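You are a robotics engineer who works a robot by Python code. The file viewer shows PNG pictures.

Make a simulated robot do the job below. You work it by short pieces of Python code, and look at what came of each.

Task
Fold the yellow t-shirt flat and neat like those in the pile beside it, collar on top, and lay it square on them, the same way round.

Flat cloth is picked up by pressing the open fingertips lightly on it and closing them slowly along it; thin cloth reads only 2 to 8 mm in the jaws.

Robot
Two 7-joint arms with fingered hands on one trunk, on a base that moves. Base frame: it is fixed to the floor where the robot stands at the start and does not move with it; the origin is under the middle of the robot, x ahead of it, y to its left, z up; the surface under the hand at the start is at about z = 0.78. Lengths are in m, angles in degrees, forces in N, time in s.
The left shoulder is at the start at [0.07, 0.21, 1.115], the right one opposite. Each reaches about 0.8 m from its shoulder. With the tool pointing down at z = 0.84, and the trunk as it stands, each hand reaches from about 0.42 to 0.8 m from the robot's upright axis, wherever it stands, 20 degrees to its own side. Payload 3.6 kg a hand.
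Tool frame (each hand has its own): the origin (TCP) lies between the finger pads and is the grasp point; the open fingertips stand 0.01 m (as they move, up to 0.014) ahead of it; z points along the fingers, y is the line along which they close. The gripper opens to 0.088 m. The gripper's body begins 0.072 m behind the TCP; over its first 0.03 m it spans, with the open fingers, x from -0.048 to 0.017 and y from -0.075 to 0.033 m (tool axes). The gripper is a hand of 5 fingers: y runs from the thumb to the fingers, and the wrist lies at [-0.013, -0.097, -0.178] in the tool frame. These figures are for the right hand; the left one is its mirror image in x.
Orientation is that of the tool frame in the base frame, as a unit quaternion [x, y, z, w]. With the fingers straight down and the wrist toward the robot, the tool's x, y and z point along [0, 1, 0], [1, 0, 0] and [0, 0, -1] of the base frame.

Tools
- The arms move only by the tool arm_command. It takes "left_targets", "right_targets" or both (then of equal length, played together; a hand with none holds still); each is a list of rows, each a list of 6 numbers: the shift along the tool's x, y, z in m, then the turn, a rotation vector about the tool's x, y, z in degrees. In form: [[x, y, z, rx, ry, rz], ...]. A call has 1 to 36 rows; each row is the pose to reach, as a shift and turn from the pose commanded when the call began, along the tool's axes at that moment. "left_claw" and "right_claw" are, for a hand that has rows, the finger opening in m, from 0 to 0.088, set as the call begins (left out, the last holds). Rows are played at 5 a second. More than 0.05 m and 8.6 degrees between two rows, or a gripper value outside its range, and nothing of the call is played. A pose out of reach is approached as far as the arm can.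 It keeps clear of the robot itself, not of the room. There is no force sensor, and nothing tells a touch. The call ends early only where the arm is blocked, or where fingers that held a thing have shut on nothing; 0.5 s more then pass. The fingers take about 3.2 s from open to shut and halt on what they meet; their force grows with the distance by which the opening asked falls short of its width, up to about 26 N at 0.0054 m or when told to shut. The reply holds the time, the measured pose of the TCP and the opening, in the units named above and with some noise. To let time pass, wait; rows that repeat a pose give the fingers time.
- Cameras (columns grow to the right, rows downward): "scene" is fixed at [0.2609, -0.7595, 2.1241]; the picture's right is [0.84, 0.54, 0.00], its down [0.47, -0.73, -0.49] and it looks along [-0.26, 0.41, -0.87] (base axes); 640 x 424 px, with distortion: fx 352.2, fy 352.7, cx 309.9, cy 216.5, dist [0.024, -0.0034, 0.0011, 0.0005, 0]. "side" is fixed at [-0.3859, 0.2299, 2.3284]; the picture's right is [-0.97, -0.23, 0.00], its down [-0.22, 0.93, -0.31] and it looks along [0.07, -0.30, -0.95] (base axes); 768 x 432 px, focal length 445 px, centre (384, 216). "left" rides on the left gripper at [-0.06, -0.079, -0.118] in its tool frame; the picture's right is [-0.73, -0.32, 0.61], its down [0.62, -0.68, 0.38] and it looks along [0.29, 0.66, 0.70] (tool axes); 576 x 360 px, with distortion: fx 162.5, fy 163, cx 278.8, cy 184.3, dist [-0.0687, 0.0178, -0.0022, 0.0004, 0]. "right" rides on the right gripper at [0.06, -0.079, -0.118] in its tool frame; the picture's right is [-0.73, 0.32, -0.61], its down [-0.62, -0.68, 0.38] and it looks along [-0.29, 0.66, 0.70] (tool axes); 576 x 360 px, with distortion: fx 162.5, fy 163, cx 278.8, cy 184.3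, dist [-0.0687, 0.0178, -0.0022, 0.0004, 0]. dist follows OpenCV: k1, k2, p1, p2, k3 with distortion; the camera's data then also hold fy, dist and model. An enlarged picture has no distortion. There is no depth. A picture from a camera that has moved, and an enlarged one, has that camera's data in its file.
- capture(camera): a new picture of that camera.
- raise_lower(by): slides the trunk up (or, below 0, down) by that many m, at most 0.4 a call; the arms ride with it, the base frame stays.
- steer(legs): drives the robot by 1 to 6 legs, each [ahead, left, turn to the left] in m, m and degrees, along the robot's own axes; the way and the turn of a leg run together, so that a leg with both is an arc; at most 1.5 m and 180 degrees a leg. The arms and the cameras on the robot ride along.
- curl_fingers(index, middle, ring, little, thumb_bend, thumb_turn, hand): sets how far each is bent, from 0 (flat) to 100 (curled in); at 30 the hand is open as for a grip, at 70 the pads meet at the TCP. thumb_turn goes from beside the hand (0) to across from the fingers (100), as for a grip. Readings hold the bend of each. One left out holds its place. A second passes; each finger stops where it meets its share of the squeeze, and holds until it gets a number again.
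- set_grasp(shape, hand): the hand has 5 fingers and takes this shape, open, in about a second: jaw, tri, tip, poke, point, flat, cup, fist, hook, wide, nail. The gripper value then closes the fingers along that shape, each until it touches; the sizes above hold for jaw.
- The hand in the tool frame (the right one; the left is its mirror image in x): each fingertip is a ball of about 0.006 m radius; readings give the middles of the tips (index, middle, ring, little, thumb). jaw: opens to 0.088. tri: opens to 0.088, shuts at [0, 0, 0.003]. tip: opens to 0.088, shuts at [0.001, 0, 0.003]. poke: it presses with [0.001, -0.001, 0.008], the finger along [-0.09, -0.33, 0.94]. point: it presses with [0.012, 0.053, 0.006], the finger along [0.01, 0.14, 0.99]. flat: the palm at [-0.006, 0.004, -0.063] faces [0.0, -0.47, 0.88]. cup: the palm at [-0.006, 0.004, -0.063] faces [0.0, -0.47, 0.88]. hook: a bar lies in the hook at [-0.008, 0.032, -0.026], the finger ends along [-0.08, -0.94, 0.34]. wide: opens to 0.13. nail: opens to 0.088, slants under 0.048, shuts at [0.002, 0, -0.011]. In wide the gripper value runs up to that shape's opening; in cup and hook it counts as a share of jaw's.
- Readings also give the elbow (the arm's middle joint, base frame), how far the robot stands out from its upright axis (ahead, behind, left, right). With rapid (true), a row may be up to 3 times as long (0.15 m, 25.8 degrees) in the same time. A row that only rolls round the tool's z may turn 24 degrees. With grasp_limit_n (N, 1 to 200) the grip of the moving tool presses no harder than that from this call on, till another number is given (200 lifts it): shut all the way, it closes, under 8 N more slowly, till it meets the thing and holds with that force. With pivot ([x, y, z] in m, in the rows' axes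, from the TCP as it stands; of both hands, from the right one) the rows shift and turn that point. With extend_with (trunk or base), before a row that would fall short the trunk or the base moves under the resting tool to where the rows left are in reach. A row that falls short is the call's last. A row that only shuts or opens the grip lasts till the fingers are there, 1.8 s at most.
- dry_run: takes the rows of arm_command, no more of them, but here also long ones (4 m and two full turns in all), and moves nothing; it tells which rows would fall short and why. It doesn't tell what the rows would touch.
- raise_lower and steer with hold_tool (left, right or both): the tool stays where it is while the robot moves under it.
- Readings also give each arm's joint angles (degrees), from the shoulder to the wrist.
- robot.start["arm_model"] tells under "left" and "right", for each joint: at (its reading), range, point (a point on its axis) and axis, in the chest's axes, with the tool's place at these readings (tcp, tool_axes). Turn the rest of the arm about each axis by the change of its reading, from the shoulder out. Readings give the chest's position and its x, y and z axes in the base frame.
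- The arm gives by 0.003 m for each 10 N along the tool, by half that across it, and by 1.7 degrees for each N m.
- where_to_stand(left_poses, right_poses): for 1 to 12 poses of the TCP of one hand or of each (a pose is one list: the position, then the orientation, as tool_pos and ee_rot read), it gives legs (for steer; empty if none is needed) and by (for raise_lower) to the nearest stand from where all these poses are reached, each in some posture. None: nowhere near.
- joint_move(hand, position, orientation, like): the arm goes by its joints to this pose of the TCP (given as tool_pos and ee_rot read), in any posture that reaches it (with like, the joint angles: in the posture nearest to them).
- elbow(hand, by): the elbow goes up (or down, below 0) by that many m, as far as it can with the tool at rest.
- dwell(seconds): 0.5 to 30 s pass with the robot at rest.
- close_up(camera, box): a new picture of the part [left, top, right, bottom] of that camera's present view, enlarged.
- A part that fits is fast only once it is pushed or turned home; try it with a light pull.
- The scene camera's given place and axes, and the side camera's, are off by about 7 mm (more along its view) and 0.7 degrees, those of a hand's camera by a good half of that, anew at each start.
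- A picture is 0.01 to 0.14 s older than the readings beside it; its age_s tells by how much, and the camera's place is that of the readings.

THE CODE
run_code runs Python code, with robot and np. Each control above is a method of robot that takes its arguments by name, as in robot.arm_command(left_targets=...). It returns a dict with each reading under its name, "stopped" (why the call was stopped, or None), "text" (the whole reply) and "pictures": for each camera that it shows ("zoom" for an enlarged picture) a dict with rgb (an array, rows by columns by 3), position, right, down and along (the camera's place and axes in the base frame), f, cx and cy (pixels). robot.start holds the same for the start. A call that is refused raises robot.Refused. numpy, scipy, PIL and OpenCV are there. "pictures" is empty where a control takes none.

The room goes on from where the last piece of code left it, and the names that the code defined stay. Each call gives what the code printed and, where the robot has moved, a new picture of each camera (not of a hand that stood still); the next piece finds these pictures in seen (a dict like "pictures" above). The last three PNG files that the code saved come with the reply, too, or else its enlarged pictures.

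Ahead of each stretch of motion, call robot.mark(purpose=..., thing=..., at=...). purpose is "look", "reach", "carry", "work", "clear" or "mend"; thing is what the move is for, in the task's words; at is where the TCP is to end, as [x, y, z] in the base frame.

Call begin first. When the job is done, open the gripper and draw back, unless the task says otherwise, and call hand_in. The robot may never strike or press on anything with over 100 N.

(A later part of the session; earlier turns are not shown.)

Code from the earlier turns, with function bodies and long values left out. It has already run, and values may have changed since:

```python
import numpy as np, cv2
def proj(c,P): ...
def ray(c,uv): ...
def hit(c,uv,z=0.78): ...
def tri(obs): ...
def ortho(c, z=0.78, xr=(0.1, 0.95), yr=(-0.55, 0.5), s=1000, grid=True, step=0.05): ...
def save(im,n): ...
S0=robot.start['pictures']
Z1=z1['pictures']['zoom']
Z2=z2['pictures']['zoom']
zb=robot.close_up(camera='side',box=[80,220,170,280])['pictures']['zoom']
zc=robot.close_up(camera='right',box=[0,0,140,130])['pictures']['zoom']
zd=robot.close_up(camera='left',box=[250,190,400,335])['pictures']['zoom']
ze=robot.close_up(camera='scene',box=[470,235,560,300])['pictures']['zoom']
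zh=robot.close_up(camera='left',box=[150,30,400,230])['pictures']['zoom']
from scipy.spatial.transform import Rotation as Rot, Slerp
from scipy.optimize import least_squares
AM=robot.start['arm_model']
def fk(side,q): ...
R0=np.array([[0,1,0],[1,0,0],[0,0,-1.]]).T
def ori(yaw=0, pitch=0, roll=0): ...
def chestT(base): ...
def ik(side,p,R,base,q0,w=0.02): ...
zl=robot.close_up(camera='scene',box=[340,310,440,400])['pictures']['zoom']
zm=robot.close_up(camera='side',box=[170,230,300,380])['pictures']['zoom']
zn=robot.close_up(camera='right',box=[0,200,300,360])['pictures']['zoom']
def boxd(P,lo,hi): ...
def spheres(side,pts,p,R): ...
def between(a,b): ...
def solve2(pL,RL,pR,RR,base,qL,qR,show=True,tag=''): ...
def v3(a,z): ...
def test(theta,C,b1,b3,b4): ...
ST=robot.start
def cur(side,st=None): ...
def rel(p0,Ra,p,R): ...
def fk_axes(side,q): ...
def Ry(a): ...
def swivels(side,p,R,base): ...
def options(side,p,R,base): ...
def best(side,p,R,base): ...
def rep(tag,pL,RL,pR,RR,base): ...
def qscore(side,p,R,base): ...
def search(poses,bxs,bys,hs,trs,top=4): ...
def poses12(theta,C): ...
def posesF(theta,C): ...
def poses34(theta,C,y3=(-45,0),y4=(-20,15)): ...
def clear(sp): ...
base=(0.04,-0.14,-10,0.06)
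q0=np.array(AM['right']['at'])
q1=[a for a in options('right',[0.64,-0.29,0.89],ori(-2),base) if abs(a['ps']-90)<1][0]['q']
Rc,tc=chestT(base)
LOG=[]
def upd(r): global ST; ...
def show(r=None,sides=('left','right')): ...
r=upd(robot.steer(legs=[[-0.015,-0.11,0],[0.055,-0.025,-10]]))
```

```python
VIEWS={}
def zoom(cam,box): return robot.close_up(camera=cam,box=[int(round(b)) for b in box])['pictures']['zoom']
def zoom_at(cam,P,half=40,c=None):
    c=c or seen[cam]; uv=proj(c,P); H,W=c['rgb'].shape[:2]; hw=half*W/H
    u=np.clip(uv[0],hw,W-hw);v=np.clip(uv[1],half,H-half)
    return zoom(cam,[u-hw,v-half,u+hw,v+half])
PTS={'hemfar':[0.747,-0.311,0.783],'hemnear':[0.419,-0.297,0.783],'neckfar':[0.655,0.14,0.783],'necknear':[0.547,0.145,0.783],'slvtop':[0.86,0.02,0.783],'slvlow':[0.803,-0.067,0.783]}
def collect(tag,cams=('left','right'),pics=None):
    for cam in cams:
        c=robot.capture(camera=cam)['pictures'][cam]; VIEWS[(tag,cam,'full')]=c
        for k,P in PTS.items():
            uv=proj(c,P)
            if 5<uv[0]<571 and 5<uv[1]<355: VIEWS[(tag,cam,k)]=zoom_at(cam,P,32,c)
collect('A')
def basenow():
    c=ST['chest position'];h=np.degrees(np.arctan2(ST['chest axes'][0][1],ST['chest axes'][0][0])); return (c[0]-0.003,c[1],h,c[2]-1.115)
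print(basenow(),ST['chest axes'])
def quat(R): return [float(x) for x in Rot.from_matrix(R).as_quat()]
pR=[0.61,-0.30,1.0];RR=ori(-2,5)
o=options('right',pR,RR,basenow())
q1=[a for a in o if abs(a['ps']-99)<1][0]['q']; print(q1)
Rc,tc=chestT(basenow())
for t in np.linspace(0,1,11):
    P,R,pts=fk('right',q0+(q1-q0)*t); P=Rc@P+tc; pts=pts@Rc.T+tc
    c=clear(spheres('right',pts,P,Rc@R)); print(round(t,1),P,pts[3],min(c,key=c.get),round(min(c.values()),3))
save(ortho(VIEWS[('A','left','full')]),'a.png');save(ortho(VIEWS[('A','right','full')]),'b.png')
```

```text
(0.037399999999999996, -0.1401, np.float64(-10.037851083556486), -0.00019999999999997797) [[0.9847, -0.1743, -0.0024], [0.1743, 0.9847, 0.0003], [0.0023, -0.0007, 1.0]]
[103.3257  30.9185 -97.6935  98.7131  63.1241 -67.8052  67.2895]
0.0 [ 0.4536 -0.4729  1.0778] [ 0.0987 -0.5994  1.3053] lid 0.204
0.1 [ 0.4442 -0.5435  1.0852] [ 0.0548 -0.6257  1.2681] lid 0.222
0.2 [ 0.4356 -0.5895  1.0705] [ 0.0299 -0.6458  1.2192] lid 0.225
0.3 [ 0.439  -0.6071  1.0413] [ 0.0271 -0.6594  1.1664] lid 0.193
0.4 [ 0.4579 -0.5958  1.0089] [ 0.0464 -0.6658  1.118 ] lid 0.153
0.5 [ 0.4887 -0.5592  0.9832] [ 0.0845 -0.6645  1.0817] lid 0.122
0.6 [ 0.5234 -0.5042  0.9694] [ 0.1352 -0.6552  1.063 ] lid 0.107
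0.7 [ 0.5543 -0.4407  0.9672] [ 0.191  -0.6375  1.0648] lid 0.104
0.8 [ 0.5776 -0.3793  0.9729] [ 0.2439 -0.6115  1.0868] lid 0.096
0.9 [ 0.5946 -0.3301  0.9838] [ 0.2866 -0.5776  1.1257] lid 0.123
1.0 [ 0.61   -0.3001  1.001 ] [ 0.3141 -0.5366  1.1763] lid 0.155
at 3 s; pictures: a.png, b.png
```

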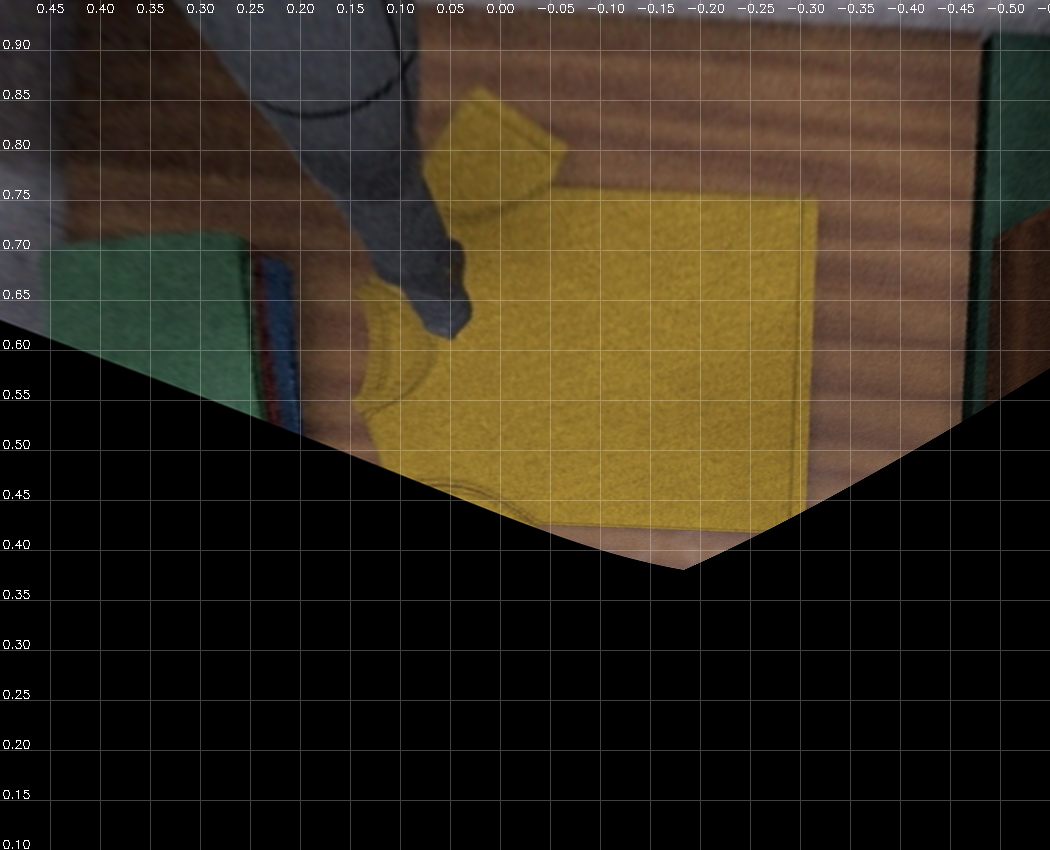

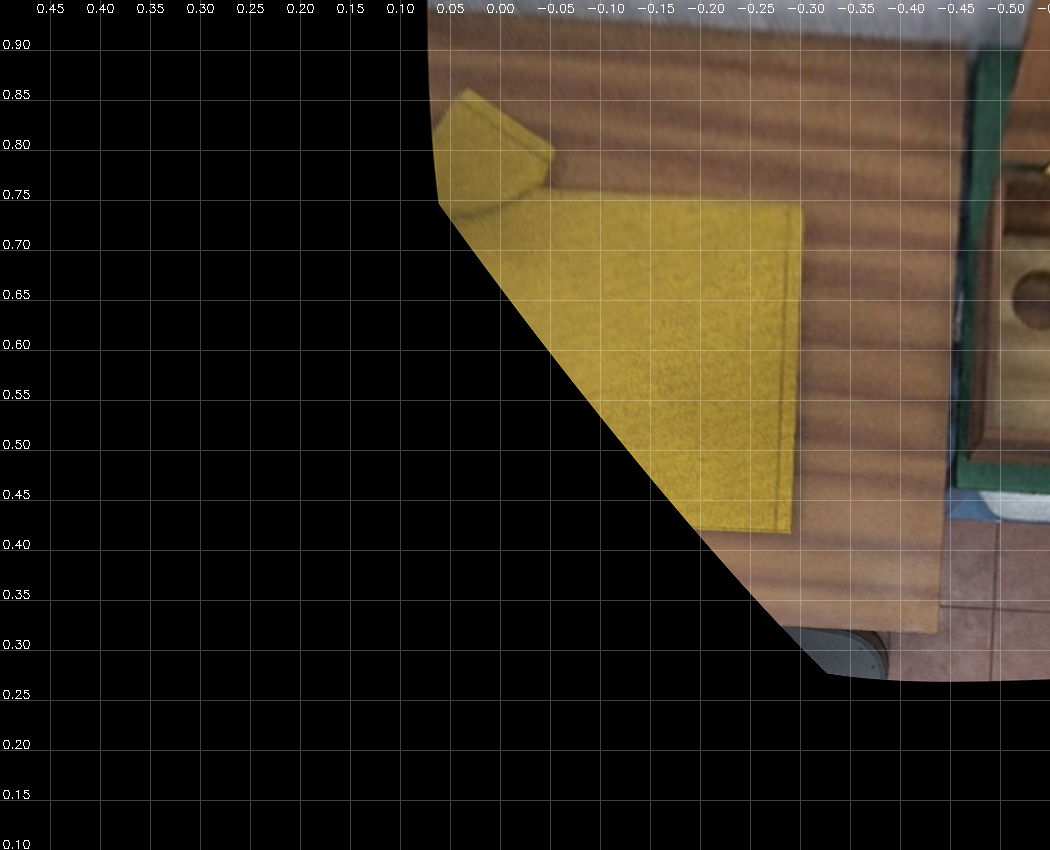

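```python
from scipy.interpolate import PchipInterpolator, CubicSpline
CMD={}
def sync(sides=('left','right')):
    for s in sides: CMD[s]=cur(s,ST)
def sample(side,wps,n,ease=True,ts=None):
    ps=np.array([CMD[side][0]]+[w[0] for w in wps],float); Rs=Rot.from_matrix(np.array([CMD[side][1]]+[w[1] for w in wps]))
    if ts is None:
        seg=np.linalg.norm(np.diff(ps,axis=0),axis=1)+np.array([(Rs[i].inv()*Rs[i+1]).magnitude() for i in range(len(wps))])*0.15+1e-6
        ts=np.concatenate([[0],np.cumsum(seg)])
    ts=np.array(ts,float)/ts[-1]
    u=np.arange(1,n+1)/n
    if ease: u=0.5*u+0.5*(3*u*u-2*u**3)
    u=np.clip(u,0,1)
    P=PchipInterpolator(ts,ps)(u); RR=Slerp(ts,Rs)(u).as_matrix()
    return list(zip(P,RR))
def rows_of(side,poses): return [rel(*CMD[side],p,R) for p,R in poses]
def check(L=None,R=None,base=None,step=1):
    base=base or basenow(); 
    for side,poses in (('left',L),('right',R)):
        if poses is None: continue
        out=[]
        for p,Rm in poses[::step]:
            o=options(side,p,Rm,base)
            if not o: out.append('X'); continue
            mid=[a for a in o if 60<=a['ps']<=125] or o
            w=min(mid,key=lambda a:a['c']); out.append(f"{o[0]['ps']:.0f}-{o[-1]['ps']:.0f}/j{max(a['jm'] for a in o):.0f}/{w['ck'][0]}{w['c']*1000:.0f}")
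        print(side,' '.join(out))
def dry(L=None,R=None):
    kw={}
    if L: kw['left_targets']=rows_of('left',L)
    if R: kw['right_targets']=rows_of('right',R)
    t=robot.dry_run(**kw)['text']; print('DRY:',' | '.join(l for l in t.split('\n') if 'fingertips' not in l))
def play(L=None,R=None,lc=None,rc=None,quiet=False,**kw):
    if L: kw['left_targets']=rows_of('left',L)
    if R: kw['right_targets']=rows_of('right',R)
    if lc is not None: kw['left_claw']=lc
    if rc is not None: kw['right_claw']=rc
    r=upd(robot.arm_command(**kw))
    if L: CMD['left']=(np.array(L[-1][0],float),L[-1][1])
    if R: CMD['right']=(np.array(R[-1][0],float),R[-1][1])
    if r['stopped']: print('STOPPED',r['stopped'],r['text'][:400])
    if not quiet:
        show(r,[s for s,x in (('left',L),('right',R)) if x])
        for s,x in (('left',L),('right',R)):
            if x: print('  err mm',s,np.round((np.array(r[s+'_tool_pos'])-CMD[s][0])*1000,1),'tips',r[s+'_fingertips'])
    return r
r=upd(robot.joint_move(hand='right',position=pR,orientation=quat(RR),like=[float(x) for x in q1]))
show(); sync()
collect('B',('right',))
L=sample('left',[([0.625,-0.01,0.93],ori(-6,10)),([0.675,0.085,0.835],ori(-2,6))],12)
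R=sample('right',[([0.665,-0.288,0.835],ori(-2,2))],12)
check(L,R);dry(L,R)
```

```text
stopped None clock 6.8 base [0.0362, -0.1366, -10.2] chest [0.0413, -0.1397, 1.1143]
left [0.6047, -0.0926, 1.0936] [-10.   -0.2  -0. ] w 0.0877 q [131.9, 39.6, -115.1, 103.8, 88.3, -67.8, 63.8] el [0.368, 0.194, 1.274] bend [30.0, 30.0, 30.0, 30.0, 30.0, 97.0]
right [0.61, -0.2995, 0.9994] [-2.1  5.   0.1] w 0.0877 q [104.8, 31.0, -99.1, 99.6, 63.5, -67.2, 68.5] el [0.312, -0.537, 1.181] bend [30.0, 30.0, 30.0, 30.0, 30.0, 97.0]
left 96-141/j21/s91 93-138/j21/s83 90-135/j21/s73 87-132/j22/s60 81-129/j22/s47 75-126/j22/s42 66-126/j24/s47 57-123/j26/r42 48-123/j29/r38 39-123/j31/r36 27-126/j33/r35 18-126/j35/r36
right 78-150/j27/l155 78-150/j27/l154 75-150/j28/l153 72-150/j29/l152 69-150/j28/l151 63-147/j29/l140 57-147/j30/l135 51-147/j30/l128 42-147/j31/l122 33-147/j32/l116 0-147/j32/l112 0-147/j32/l108
DRY: every row is in reach
at 7 s; pictures: scene, right, side, 037_zoom.png, 038_zoom.png, 039_zoom.png
```

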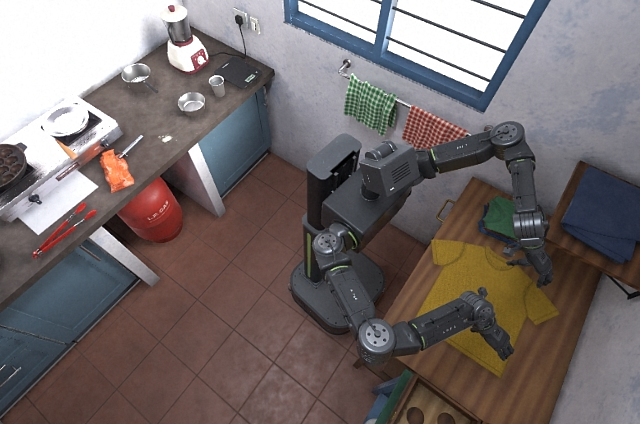

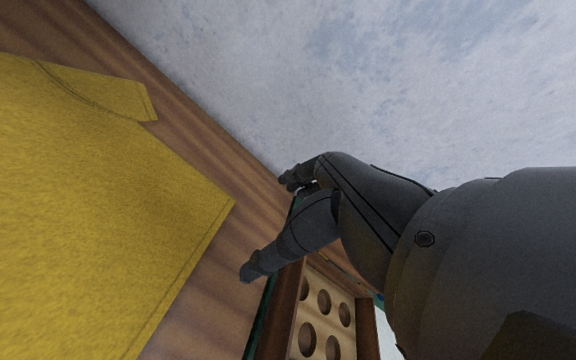

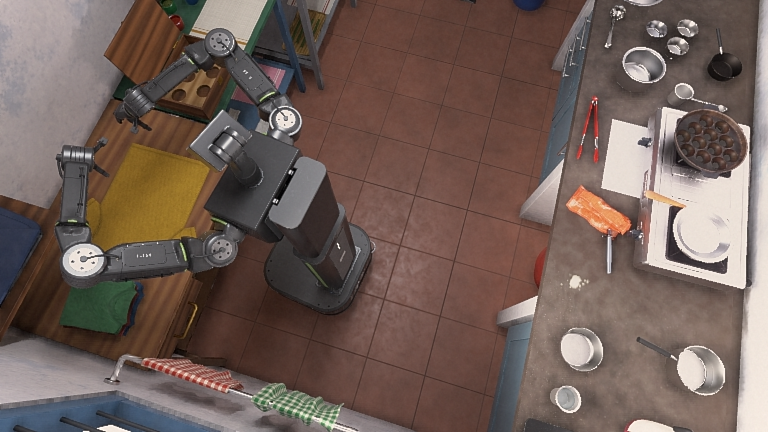

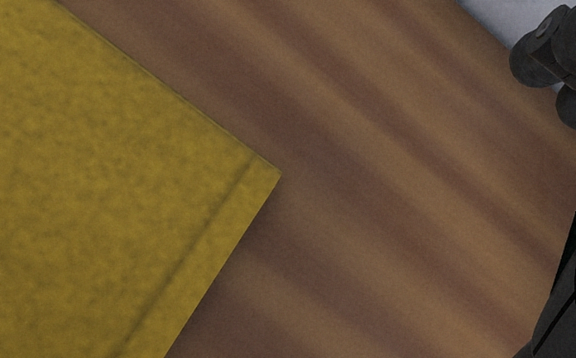

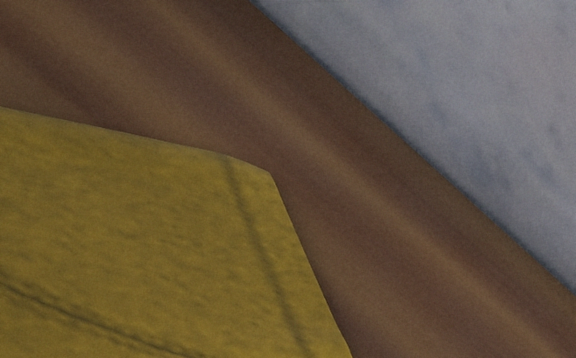

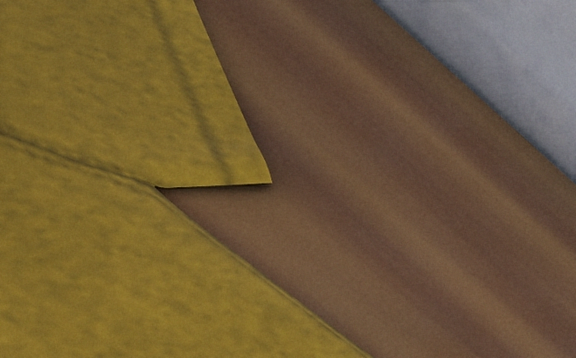

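```python
robot.mark(purpose='reach',thing='yellow t-shirt (far shoulder and hem)',at=[0.69,0.095,0.79])
play(L,R,lc=0.05,rc=0.05)
collect('C')
zo=zoom('left',[200,120,400,300]);zp=zoom('right',[176,120,376,300])
save(zo['rgb'],'a.png');save(zp['rgb'],'b.png')
kw=dict(z=0.782,xr=(0.58,0.88),s=2000,step=0.02)
save(np.hstack([ortho(VIEWS[('C','left','full')],yr=(-0.1,0.2),**kw),ortho(VIEWS[('C','right','full')],yr=(-0.4,-0.1),**kw)]),'c.png')
```

```text
stopped None clock 10.3 base [0.0362, -0.1366, -10.2] chest [0.0417, -0.1389, 1.1151]
left [0.6751, 0.085, 0.8355] [-2.3  6.2 -0.2] w 0.0497 q [98.2, 61.0, -121.3, 99.6, 43.4, -42.0, 74.4] el [0.356, 0.278, 1.124] bend [47.0, 47.0, 47.0, 47.0, 48.0, 100.0]
right [0.6646, -0.2883, 0.8353] [-1.9  2.  -0.2] w 0.0505 q [87.4, 19.6, -105.6, 77.7, 53.3, -52.6, 68.2] el [0.35, -0.486, 1.094] bend [47.0, 47.0, 47.0, 47.0, 47.0, 100.0]
  err mm left [0.1 0.  0.5] tips [[-0.0042, 0.0309, 0.0034], [0.0094, 0.0312, 0.0033], [0.0231, 0.0306, 0.0001], [0.0358, 0.033, -0.011], [-0.0004, -0.0312, 0.0019]]
  err mm right [-0.4 -0.3  0.3] tips [[0.005, 0.0307, 0.0048], [-0.0096, 0.0312, 0.0034], [-0.0226, 0.0306, -0.0001], [-0.0358, 0.0332, -0.0096], [0.0003, -0.0318, 0.0033]]
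at 10 s; pictures: scene, right, left, side, a.png, b.png, c.png
```

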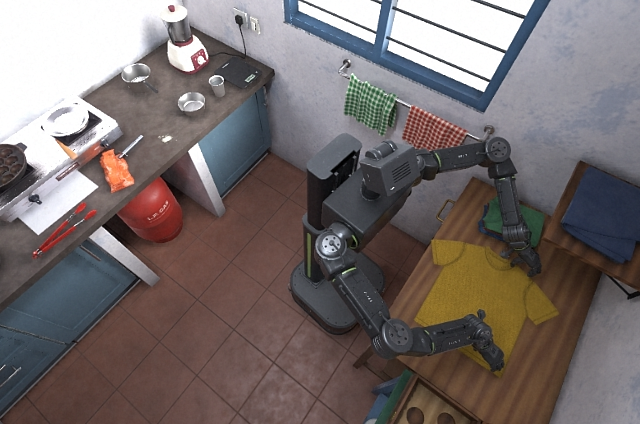

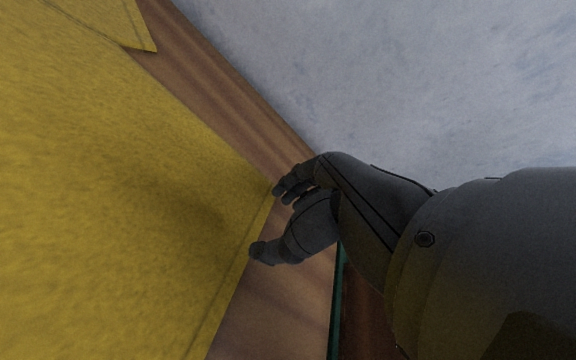

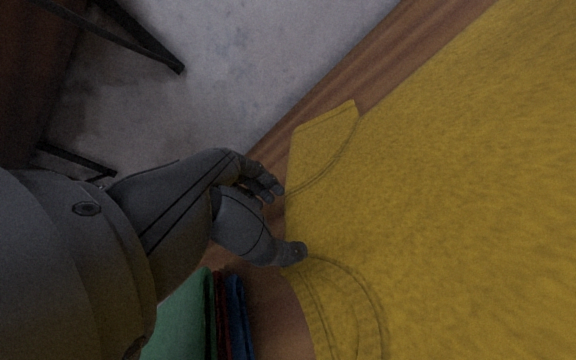

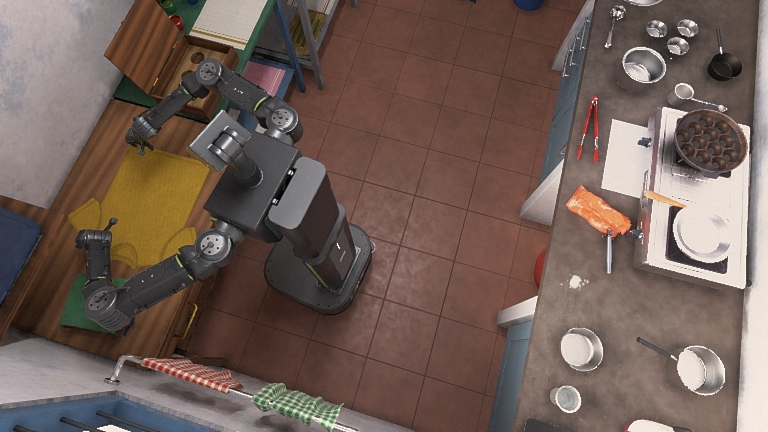

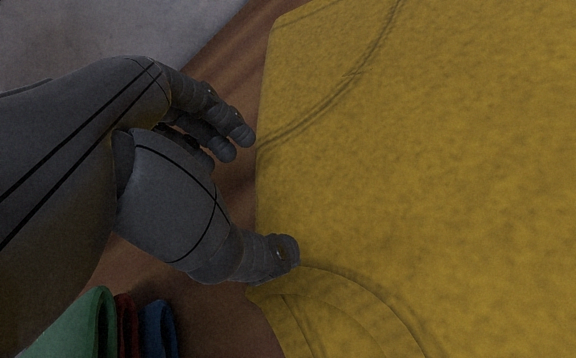

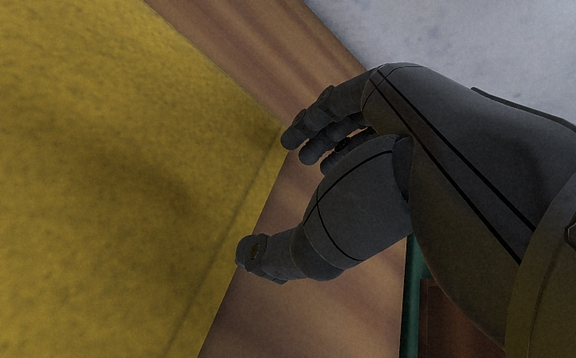

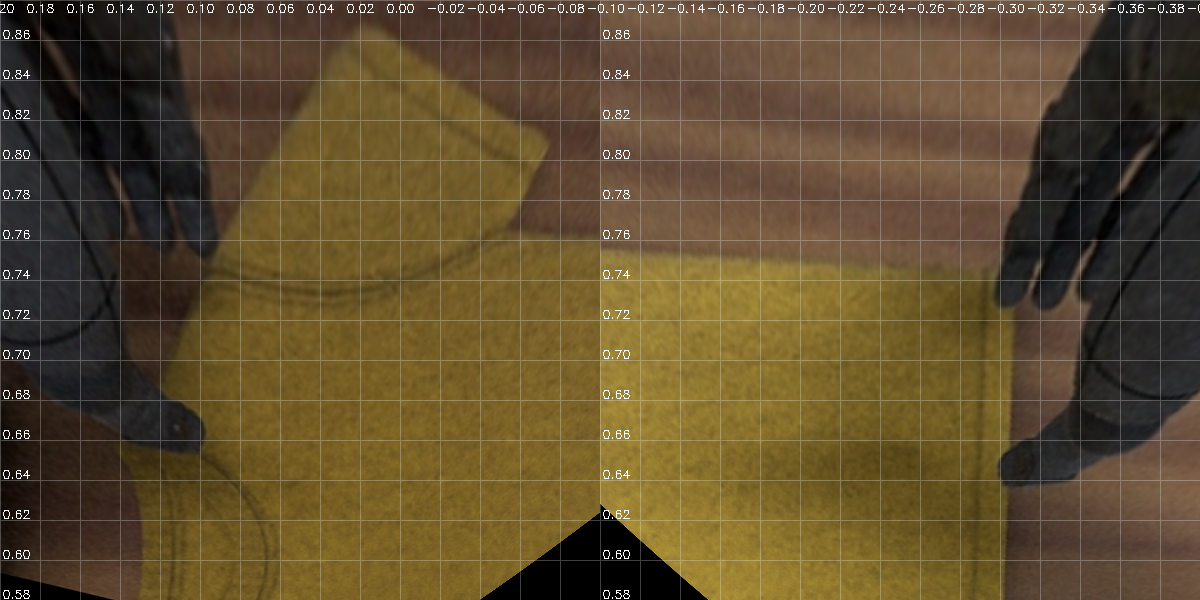

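```python
for cam,box in (('left',[290,100,480,219]),('left',[290,215,480,334]),('right',[90,90,280,209]),('right',[80,205,270,324])):
    VIEWS[('C',cam,'z%d'%box[1])]=zoom(cam,box)
VIEWS[('S','left','full')]=S0['left'];VIEWS[('S','right','full')]=S0['right'];VIEWS[('S','left','zd')]=zd;VIEWS[('S','left','zh')]=zh;VIEWS[('S','right','zc')]=zc;VIEWS[('S','right','zn')]=zn
VIEWS[('S','scene','Z1')]=Z1;VIEWS[('S','scene','ze')]=ze;VIEWS[('S','scene','zl')]=zl;VIEWS[('S','side','Z2')]=Z2;VIEWS[('S','side','zb')]=zb;VIEWS[('S','side','zm')]=zm
VIEWS[('C','side','a')]=zoom('side',[100,135,215,215]);VIEWS[('C','scene','a')]=zoom('scene',[470,270,570,345])
XR=(0.32,0.9);YR=(-0.36,0.2);SC=1000
def prep(c):
    im=ortho(c,0.782,XR,YR,SC,False).astype(np.float32)
    g=np.log(im[...,0]+im[...,1]+8); hp=cv2.GaussianBlur(g,(0,0),1.3)-cv2.GaussianBlur(g,(0,0),6)
    ok=(im[...,0]>1.25*im[...,2])&(im.sum(-1)>60)
    return hp,cv2.erode(ok.astype(np.uint8),np.ones((5,5)))
PR={k:prep(c) for k,c in VIEWS.items()}
keys=list(PR);M=[]
h=26;sr=16
for i,a in enumerate(keys):
    for b in keys[i+1:]:
        if a[:2]==b[:2] or (a[1]==b[1] and a[1] in('scene','side')): continue
        A,ma=PR[a];B,mb=PR[b]
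        for r_ in range(h+sr,A.shape[0]-h-sr,30):
            for c_ in range(h+sr,A.shape[1]-h-sr,30):
                if ma[r_-h:r_+h,c_-h:c_+h].min()==0 or mb[r_-h-8:r_+h+8,c_-h-8:c_+h+8].min()==0: continue
                m=cv2.matchTemplate(B[r_-h-sr:r_+h+sr,c_-h-sr:c_+h+sr],A[r_-h:r_+h,c_-h:c_+h],cv2.TM_CCOEFF_NORMED)
                _,mx,_,(u,v)=cv2.minMaxLoc(m)
                if mx<0.6 or u in(0,2*sr) or v in(0,2*sr): continue
                m2=m.copy();m2[max(0,v-4):v+5,max(0,u-4):u+5]=-1
                if m2.max()>mx-0.15: continue
                du=0.5*(m[v,u-1]-m[v,u+1])/(m[v,u-1]-2*mx+m[v,u+1]);dv=0.5*(m[v-1,u]-m[v+1,u])/(m[v-1,u]-2*mx+m[v+1,u])
                pa=np.array([XR[1]-(r_-.5)/SC,YR[1]-(c_-.5)/SC,0.782]);pb=pa-np.array([(v-sr+dv),(u-sr+du),0])/SC
                M.append((a,b,pa,pb))
from collections import Counter
print(len(M),Counter((m[0][:2],m[1][:2]) for m in M))
```

```text
3445 Counter({(('S', 'left'), ('S', 'side')): 268, (('S', 'left'), ('S', 'scene')): 212, (('S', 'scene'), ('S', 'side')): 192, (('S', 'right'), ('S', 'side')): 174, (('S', 'right'), ('S', 'scene')): 172, (('A', 'left'), ('S', 'side')): 147, (('A', 'left'), ('S', 'right')): 133, (('A', 'left'), ('S', 'left')): 128, (('A', 'left'), ('S', 'scene')): 115, (('S', 'left'), ('S', 'right')): 113, (('C', 'left'), ('S', 'left')): 99, (('A', 'left'), ('B', 'right')): 88, (('A', 'left'), ('A', 'right')): 67, (('B', 'right'), ('S', 'scene')): 67, (('C', 'left'), ('S', 'scene')): 67, (('B', 'right'), ('S', 'left')): 66, (('B', 'right'), ('S', 'side')): 64, (('B', 'right'), ('S', 'right')): 62, (('A', 'right'), ('S', 'right')): 61, (('S', 'left'), ('C', 'scene')): 59, (('S', 'right'), ('C', 'side')): 59, (('C', 'left'), ('S', 'side')): 57, (('A', 'left'), ('C', 'left')): 56, (('A',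 'left'), ('C', 'side')): 55, (('A', 'right'), ('S', 'scene')): 49, (('A', 'right'), ('S', 'side')): 49, (('A', 'right'), ('B', 'right')): 47, (('S', 'scene'), ('C', 'side')): 46, (('B', 'right'), ('C', 'side')): 42, (('S', 'right'), ('S', 'left')): 42, (('B', 'right'), ('C', 'left')): 39, (('A', 'right'), ('C', 'side')): 38, (('C', 'right'), ('S', 'side')): 38, (('A', 'left'), ('C', 'right')): 35, (('C', 'right'), ('S', 'scene')): 35, (('C', 'left'), ('C', 'scene')): 34, (('C', 'left'), ('S', 'right')): 33, (('S', 'left'), ('C', 'side')): 32, (('S', 'side'), ('C', 'scene')): 32, (('A', 'left'), ('C', 'scene')): 29, (('A', 'right'), ('S', 'left')): 29, (('B', 'right'), ('C', 'right')): 29, (('C', 'right'), ('C', 'side')): 28, (('B', 'right'), ('C', 'scene')): 27, (('S', 'right'), ('C', 'scene')): 25, (('C', 'right'), ('S', 'right')): 23, (('A', 'right'), ('C', 'right')): 20, (('C', 'right'), ('S', 'left')): 18, (('A', 'right'), ('C', 'left')): 14, (('A', 'right'), ('C', 'scene')): 10, (('C', 'left'), ('C', 'right')): 8, (('C', 'left'), ('C', 'side')): 5, (('C', 'side'), ('C', 'scene')): 5, (('C', 'right'), ('C', 'scene')): 3})
at 10 s; pictures: 056_zoom.png, 057_zoom.png, 058_zoom.png
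```

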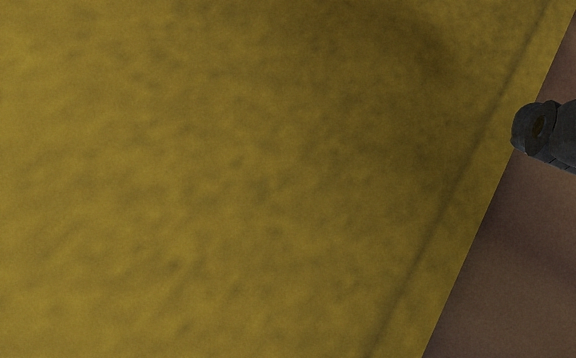

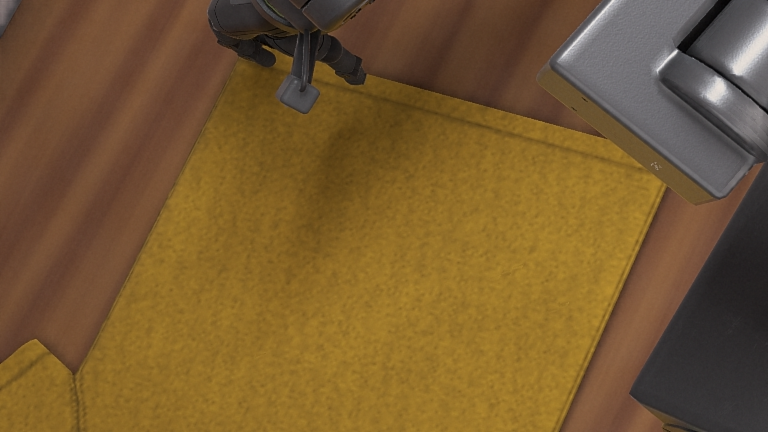

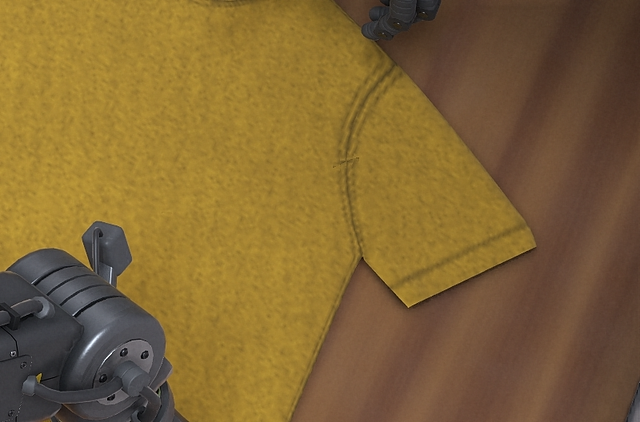

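```python
CAMS=['left','right','scene','side']
def axes(c): return np.array([c['right'],c['down'],c['along']]).T
def localray(c,P): 
    d=np.linalg.solve(axes(c),np.array(P)-np.array(c['position'])); return d/np.linalg.norm(d)
poses=sorted({k[:2] for k in keys if k[1] in('left','right')})
def pack(j):
    ks=[m[j] for m in M]
    return (np.array([CAMS.index(k[1]) for k in ks]),np.array([poses.index(k[:2]) if k[:2] in poses else len(poses) for k in ks]),
      np.array([VIEWS[k]['position'] for k in ks]),np.array([axes(VIEWS[k]) for k in ks]),np.array([localray(VIEWS[m[j]],m[j+2]) for m in M]))
PA,PB=pack(0),pack(1)
def unpack(x): return x[:24].reshape(4,6),x[24],np.vstack([x[25:].reshape(-1,6),np.zeros((1,6))])
def ground(x,Pk):
    cm,z,pp=unpack(x); ci,pi,o,A,d=Pk; e=cm[ci]+pp[pi]
    o=o+np.einsum('nij,nj->ni',A,e[:,:3]); dd=np.einsum('nij,nj->ni',A,Rot.from_rotvec(e[:,3:]).apply(d))
    return o+dd*((z-o[:,2])/dd[:,2])[:,None]
sig=np.concatenate([np.tile([.003]*3+[np.radians(.35)]*3,2),np.tile([.006]*3+[np.radians(.6)]*3,2),[0.02],np.tile([.0006]*3+[np.radians(.12)]*3,len(poses))])
x0=np.zeros(len(sig));x0[24]=0.782
def res(x):
    r=(ground(x,PA)-ground(x,PB))[:,:2].ravel()/0.0006
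    r=r/np.sqrt(np.sqrt(1+r*r))
    return np.concatenate([r*0.3,(x-x0)/sig])
s=least_squares(res,x0,x_scale=sig)
cm,zc_,pp=unpack(s.x); cov=np.linalg.inv(s.jac.T@s.jac)
print('cloth top z',zc_,'+-',np.sqrt(cov[24,24]));print(cm[:,:3]*1000,np.degrees(cm[:,3:]));print(np.median(np.abs((ground(s.x,PA)-ground(s.x,PB))[:,:2]))*1000, np.median(np.abs((ground(x0,PA)-ground(x0,PB))[:,:2]))*1000)
CM={n:cm[i] for i,n in enumerate(CAMS)}
def fix(c,cam):
    c=dict(c);A=axes(c);e=CM[cam];c['position']=np.array(c['position'])+A@e[:3];A=A@Rot.from_rotvec(e[3:]).as_matrix();c['right'],c['down'],c['along']=A.T;return c
for cam,zz,tips in (('left',zo,ST['left_fingertips']),('right',zp,ST['right_fingertips'])):
    p,Rm=cur(cam,ST); T=p+np.array(tips)@Rm.T; print(cam,proj(zz,T).round(),proj(fix(zz,cam),T).round())
kw=dict(z=zc_,xr=(0.3,0.9),yr=(-0.36,0.2),s=1200,step=0.02)
save(np.hstack([ortho(fix(Z1,'scene'),**kw),ortho(fix(Z2,'side'),**kw)]),'c.png')
```

```text
cloth top z 0.7844064479730605 +- 0.002111992171871214
[[ 0.979   0.9629  3.7371]
 [ 3.9055  0.1558 -1.2015]
 [ 1.6254  2.3779 -2.7228]
 [-1.6031 -4.2269  2.8779]] [[-0.039   0.0751  0.3383]
 [-0.1547  0.435  -0.2098]
 [ 0.004  -0.3042 -0.1832]
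 [-0.222  -0.1053  0.0384]]
0.3356961322227292 3.9242140054700503
left [[240. 138.]
 [222. 152.]
 [202. 165.]
 [172. 169.]
 [276. 245.]] [[237. 136.]
 [220. 151.]
 [199. 165.]
 [169. 169.]
 [275. 245.]]
right [[295. 136.]
 [316. 150.]
 [335. 162.]
 [364. 167.]
 [259. 244.]] [[286. 135.]
 [306. 149.]
 [326. 161.]
 [354. 166.]
 [247. 241.]]
at 10 s; pictures: c.png
```

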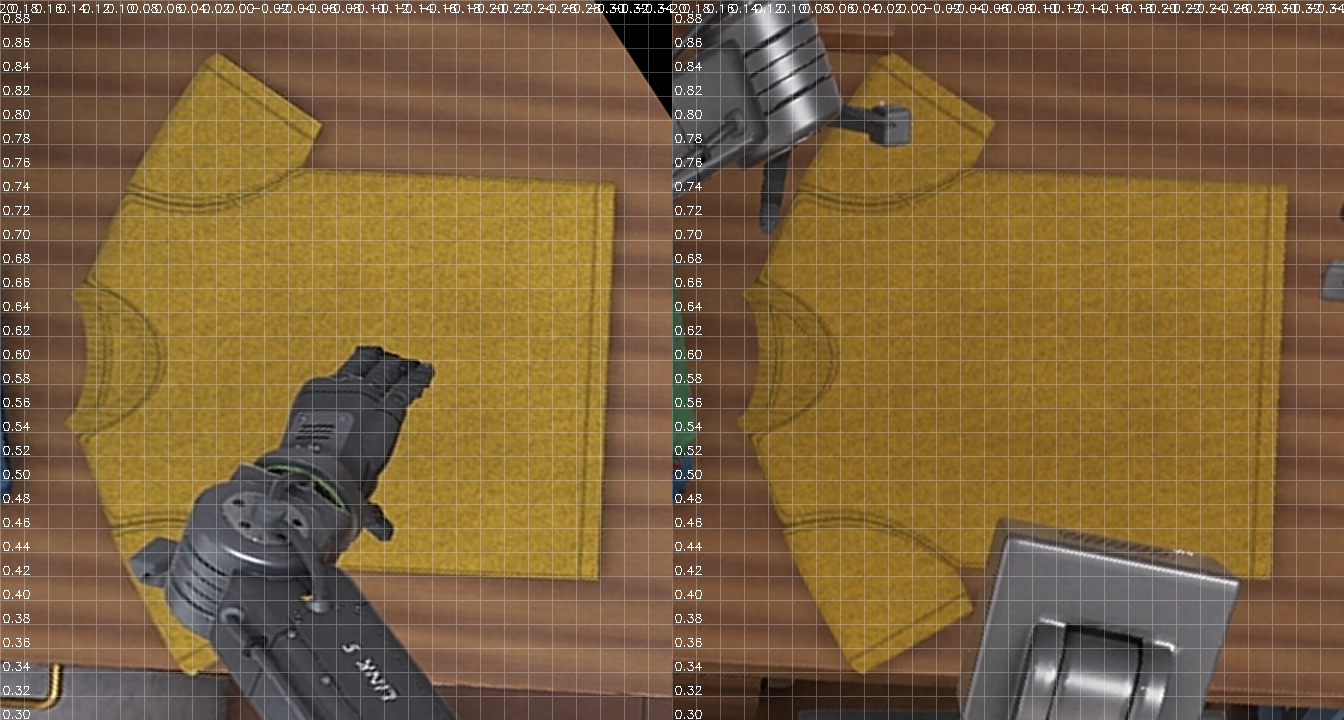

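```python
gL=np.array([0.6865,0.094,0.7895]);gR=np.array([0.671,-0.288,0.7895]);Rg=ori(-2.4,0.7)
L=sample('left',[(gL+[-0.001,-0.001,0.012],Rg),(gL,Rg)],7,ts=[0,0.55,1]);R=sample('right',[(gR+[0,0,0.012],Rg),(gR,Rg)],7,ts=[0,0.55,1])
play(L,R)
def handzoom(w=70):
    a=zoom('left',[275-w*1.6,215-w,275+w*1.6,215+w]);b=zoom('right',[283-w*1.6,215-w,283+w*1.6,215+w])
    save(np.hstack([a['rgb'],b['rgb']]),'hands.png'); return a,b
hz=handzoom()
```

```text
stopped None clock 12.0 base [0.0362, -0.1366, -10.2] chest [0.0411, -0.1391, 1.1153]
left [0.686, 0.0935, 0.7915] [-2.3  1.   0. ] w 0.0497 q [93.4, 55.9, -122.3, 89.1, 51.6, -36.8, 68.0] el [0.375, 0.258, 1.111] bend [47.0, 47.0, 47.0, 47.0, 48.0, 100.0]
right [0.6705, -0.2885, 0.7906] [-2.1  0.8 -0.5] w 0.0505 q [82.2, 16.4, -105.9, 70.2, 52.1, -49.1, 66.3] el [0.353, -0.469, 1.067] bend [47.0, 47.0, 47.0, 47.0, 47.0, 100.0]
  err mm left [-0.5 -0.5  2. ] tips [[-0.0042, 0.0309, 0.0034], [0.0094, 0.0312, 0.0033], [0.0231, 0.0306, 0.0001], [0.0358, 0.033, -0.011], [-0.0004, -0.0324, 0.0027]]
  err mm right [-0.5 -0.5  1.1] tips [[0.005, 0.0307, 0.0048], [-0.0096, 0.0312, 0.0034], [-0.0226, 0.0306, -0.0001], [-0.0358, 0.0332, -0.0096], [0.0003, -0.0318, 0.0033]]
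at 12 s; pictures: scene, right, left, side, hands.png
```

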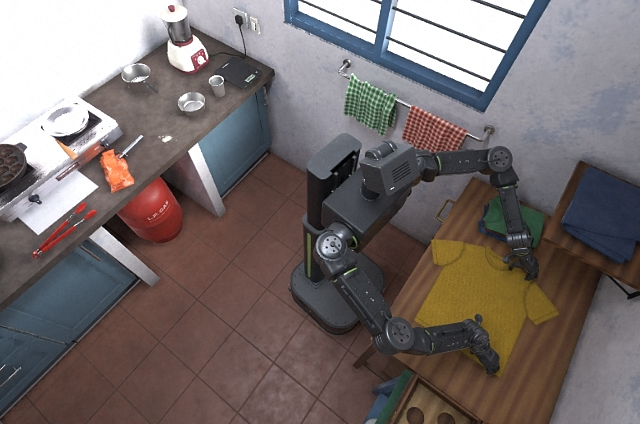

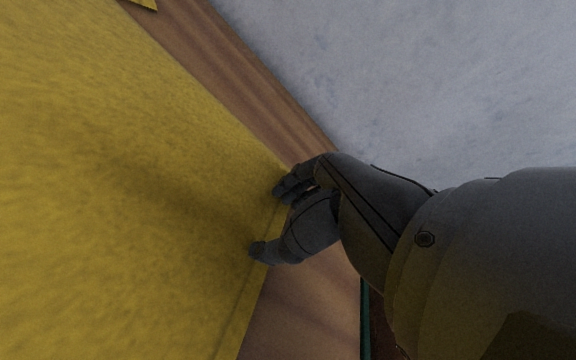

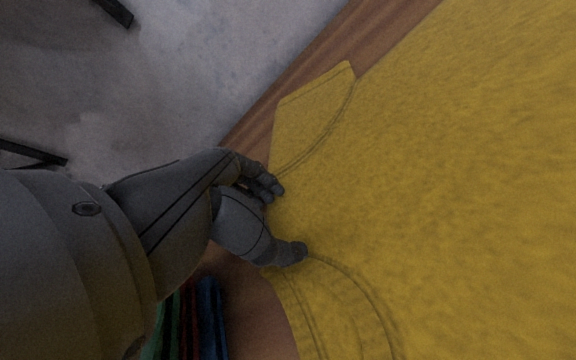

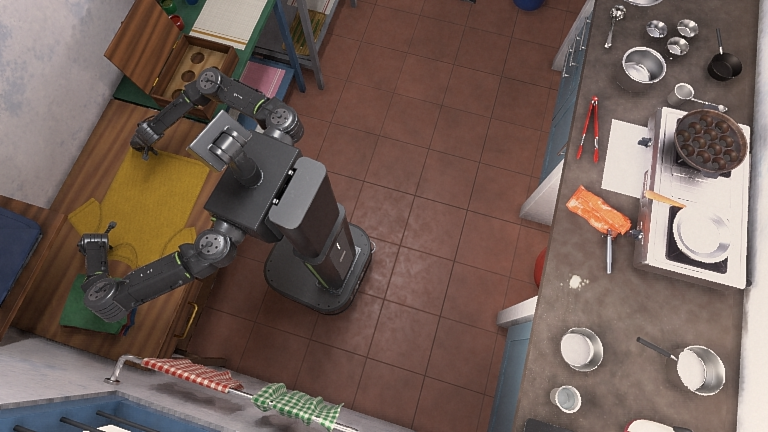

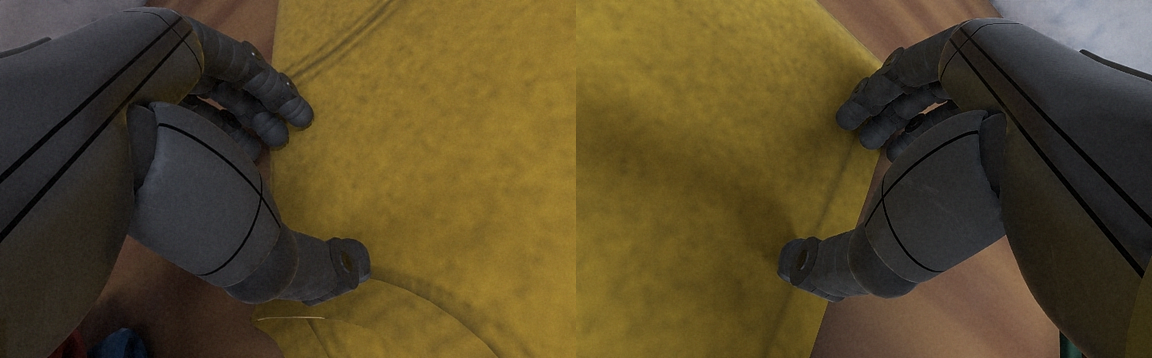

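```python
robot.mark(purpose='reach',thing='yellow t-shirt (pinch at far shoulder and hem)',at=[0.671,-0.288,0.7885])
gR2=gR+[0,0,-0.001]
play([(gL,Rg)]*10,[(gR2,Rg)]*10,lc=0.0,rc=0.0)
hz=handzoom(80)
```

```text
stopped None clock 14.6 base [0.0362, -0.1366, -10.2] chest [0.04, -0.139, 1.1152]
left [0.6856, 0.0934, 0.792] [-2.3  1.   0. ] w 0.0 q [93.4, 55.8, -122.3, 89.0, 51.8, -36.8, 67.9] el [0.376, 0.258, 1.111] bend [70.0, 71.0, 72.0, 72.0, 69.0, 100.0]
right [0.6704, -0.288, 0.7911] [-2.3  0.6 -0.2] w 0.0 q [82.2, 16.2, -105.8, 69.7, 52.6, -49.1, 66.0] el [0.354, -0.469, 1.066] bend [70.0, 71.0, 72.0, 72.0, 70.0, 100.0]
  err mm left [-0.9 -0.6  2.5] tips [[-0.0051, 0.0023, 0.003], [0.0069, 0.0019, 0.0036], [0.0231, -0.0014, 0.0], [0.0361, -0.0005, -0.0101], [-0.0003, -0.0116, 0.0021]]
  err mm right [-0.6  0.   2.6] tips [[0.0055, 0.0023, 0.0043], [-0.0097, 0.003, 0.0039], [-0.023, -0.0008, 0.0013], [-0.0358, 0.0009, -0.0103], [0.0002, -0.0106, 0.0035]]
at 15 s; pictures: scene, right, left, side, hands.png
```

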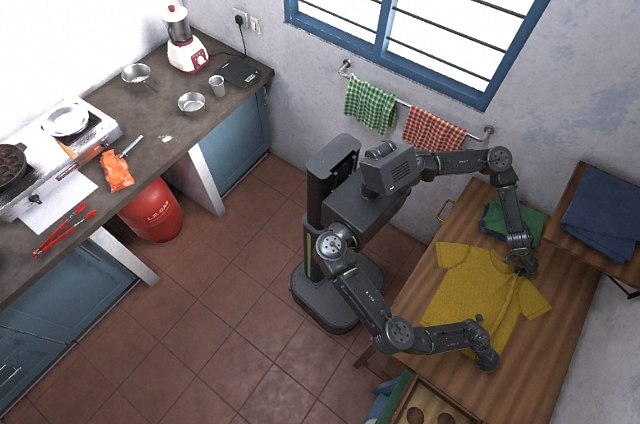

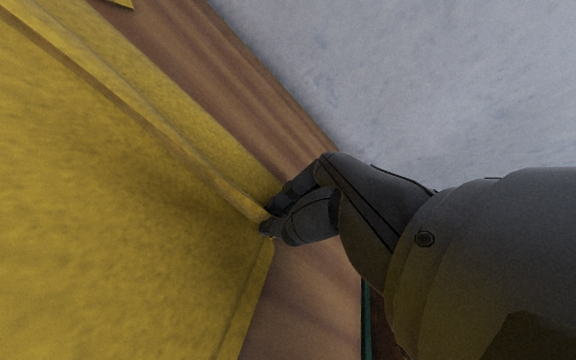

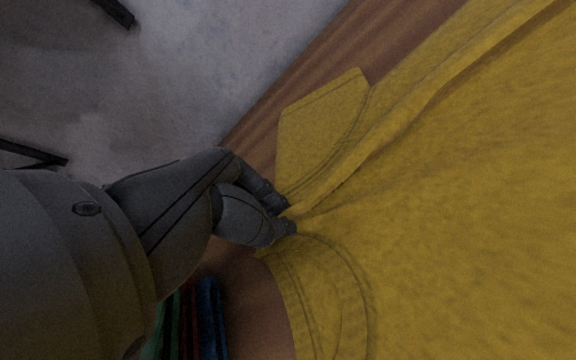

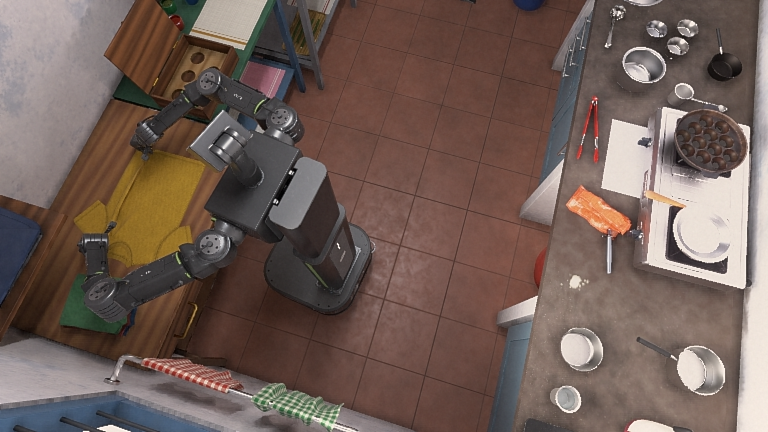

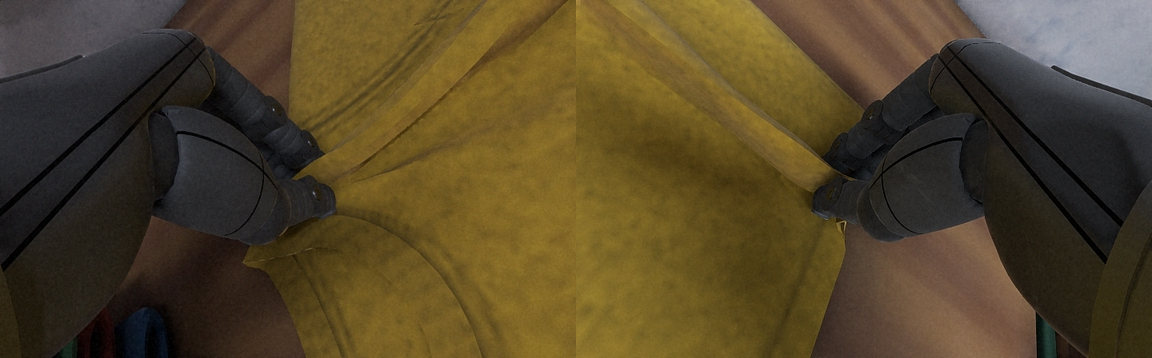

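```python
SP=float(np.linalg.norm(gL[:2]-gR[:2]))
def pair(mid,z,theta,pitch=0,sp=None,yawoff=0):
    th=np.radians(theta);d=np.array([np.cos(th),np.sin(th)]);sp=sp or SP;mid=np.array(mid,float)
    return (v3(mid+d*sp/2,z),ori(theta-90+yawoff,pitch)),(v3(mid-d*sp/2,z),ori(theta-90+yawoff,pitch))
def pairpath(keys,n,ts=None,ease=True):
    W=[pair(*k) for k in keys]
    if ts is None:
        m=np.array([(CMD['left'][0]+CMD['right'][0])/2]+[(w[0][0]+w[1][0])/2 for w in W]); ts=np.concatenate([[0],np.cumsum(np.linalg.norm(np.diff(m,axis=0),axis=1)+1e-4)])
    return sample('left',[w[0] for w in W],n,ease,ts),sample('right',[w[1] for w in W],n,ease,ts)
print((gL+gR)/2,SP)
L,R=pairpath([((0.672,-0.101),0.812,87.6,3),((0.635,-0.135),0.885,87,10)],8)
check(L,R);dry(L,R)
robot.mark(purpose='work',thing='yellow t-shirt (turn over and fold first side)',at=[float(x) for x in L[-1][0]])
play(L,R)
hz=handzoom(110)
a=zoom('scene',[400,210,580,400]);b=zoom('side',[40,120,240,300])
save(a['rgb'],'a.png');save(b['rgb'],'b.png')
```

```text
[ 0.6787 -0.097   0.7895] 0.3823143340237193
left 0-129/j39/r50 6-129/j38/r44 18-126/j36/s39 24-126/j34/r34 30-123/j33/r30 36-123/j31/r28 42-123/j29/r26 45-120/j28/r25
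right 0-144/j34/t73 0-144/j34/t86 0-144/j33/l99 0-144/j31/l104 0-144/j31/l109 30-144/j31/l115 39-144/j30/l119 42-144/j29/l118
DRY: every row is in reach
stopped None clock 17.3 base [0.0362, -0.1366, -10.2] chest [0.0414, -0.1391, 1.1146]
left [0.6445, 0.056, 0.8864] [-2.8 10.1 -0.1] w 0.0 q [102.5, 64.9, -118.1, 113.0, 39.3, -52.2, 78.6] el [0.34, 0.292, 1.134] bend [70.0, 71.0, 72.0, 72.0, 69.0, 100.0]
right [0.6245, -0.3259, 0.8854] [-2.9  9.9 -0.1] w 0.0 q [92.8, 33.2, -106.1, 99.5, 41.8, -57.4, 79.4] el [0.313, -0.549, 1.12] bend [70.0, 70.0, 72.0, 72.0, 69.0, 100.0]
  err mm left [-0.5  0.1  1.4] tips [[-0.0051, 0.0023, 0.003], [0.0113, 0.0019, 0.0025], [0.0231, -0.0014, 0.0], [0.0361, -0.0005, -0.0101], [0.0013, -0.0103, 0.0029]]
  err mm right [-0.5 -0.   0.4] tips [[0.0055, 0.0023, 0.0043], [-0.0089, 0.0023, 0.0052], [-0.023, -0.0008, 0.0013], [-0.0358, 0.0009, -0.0103], [0.0003, -0.0097, 0.0033]]
at 17 s; pictures: scene, right, left, side, hands.png, a.png, b.png
```

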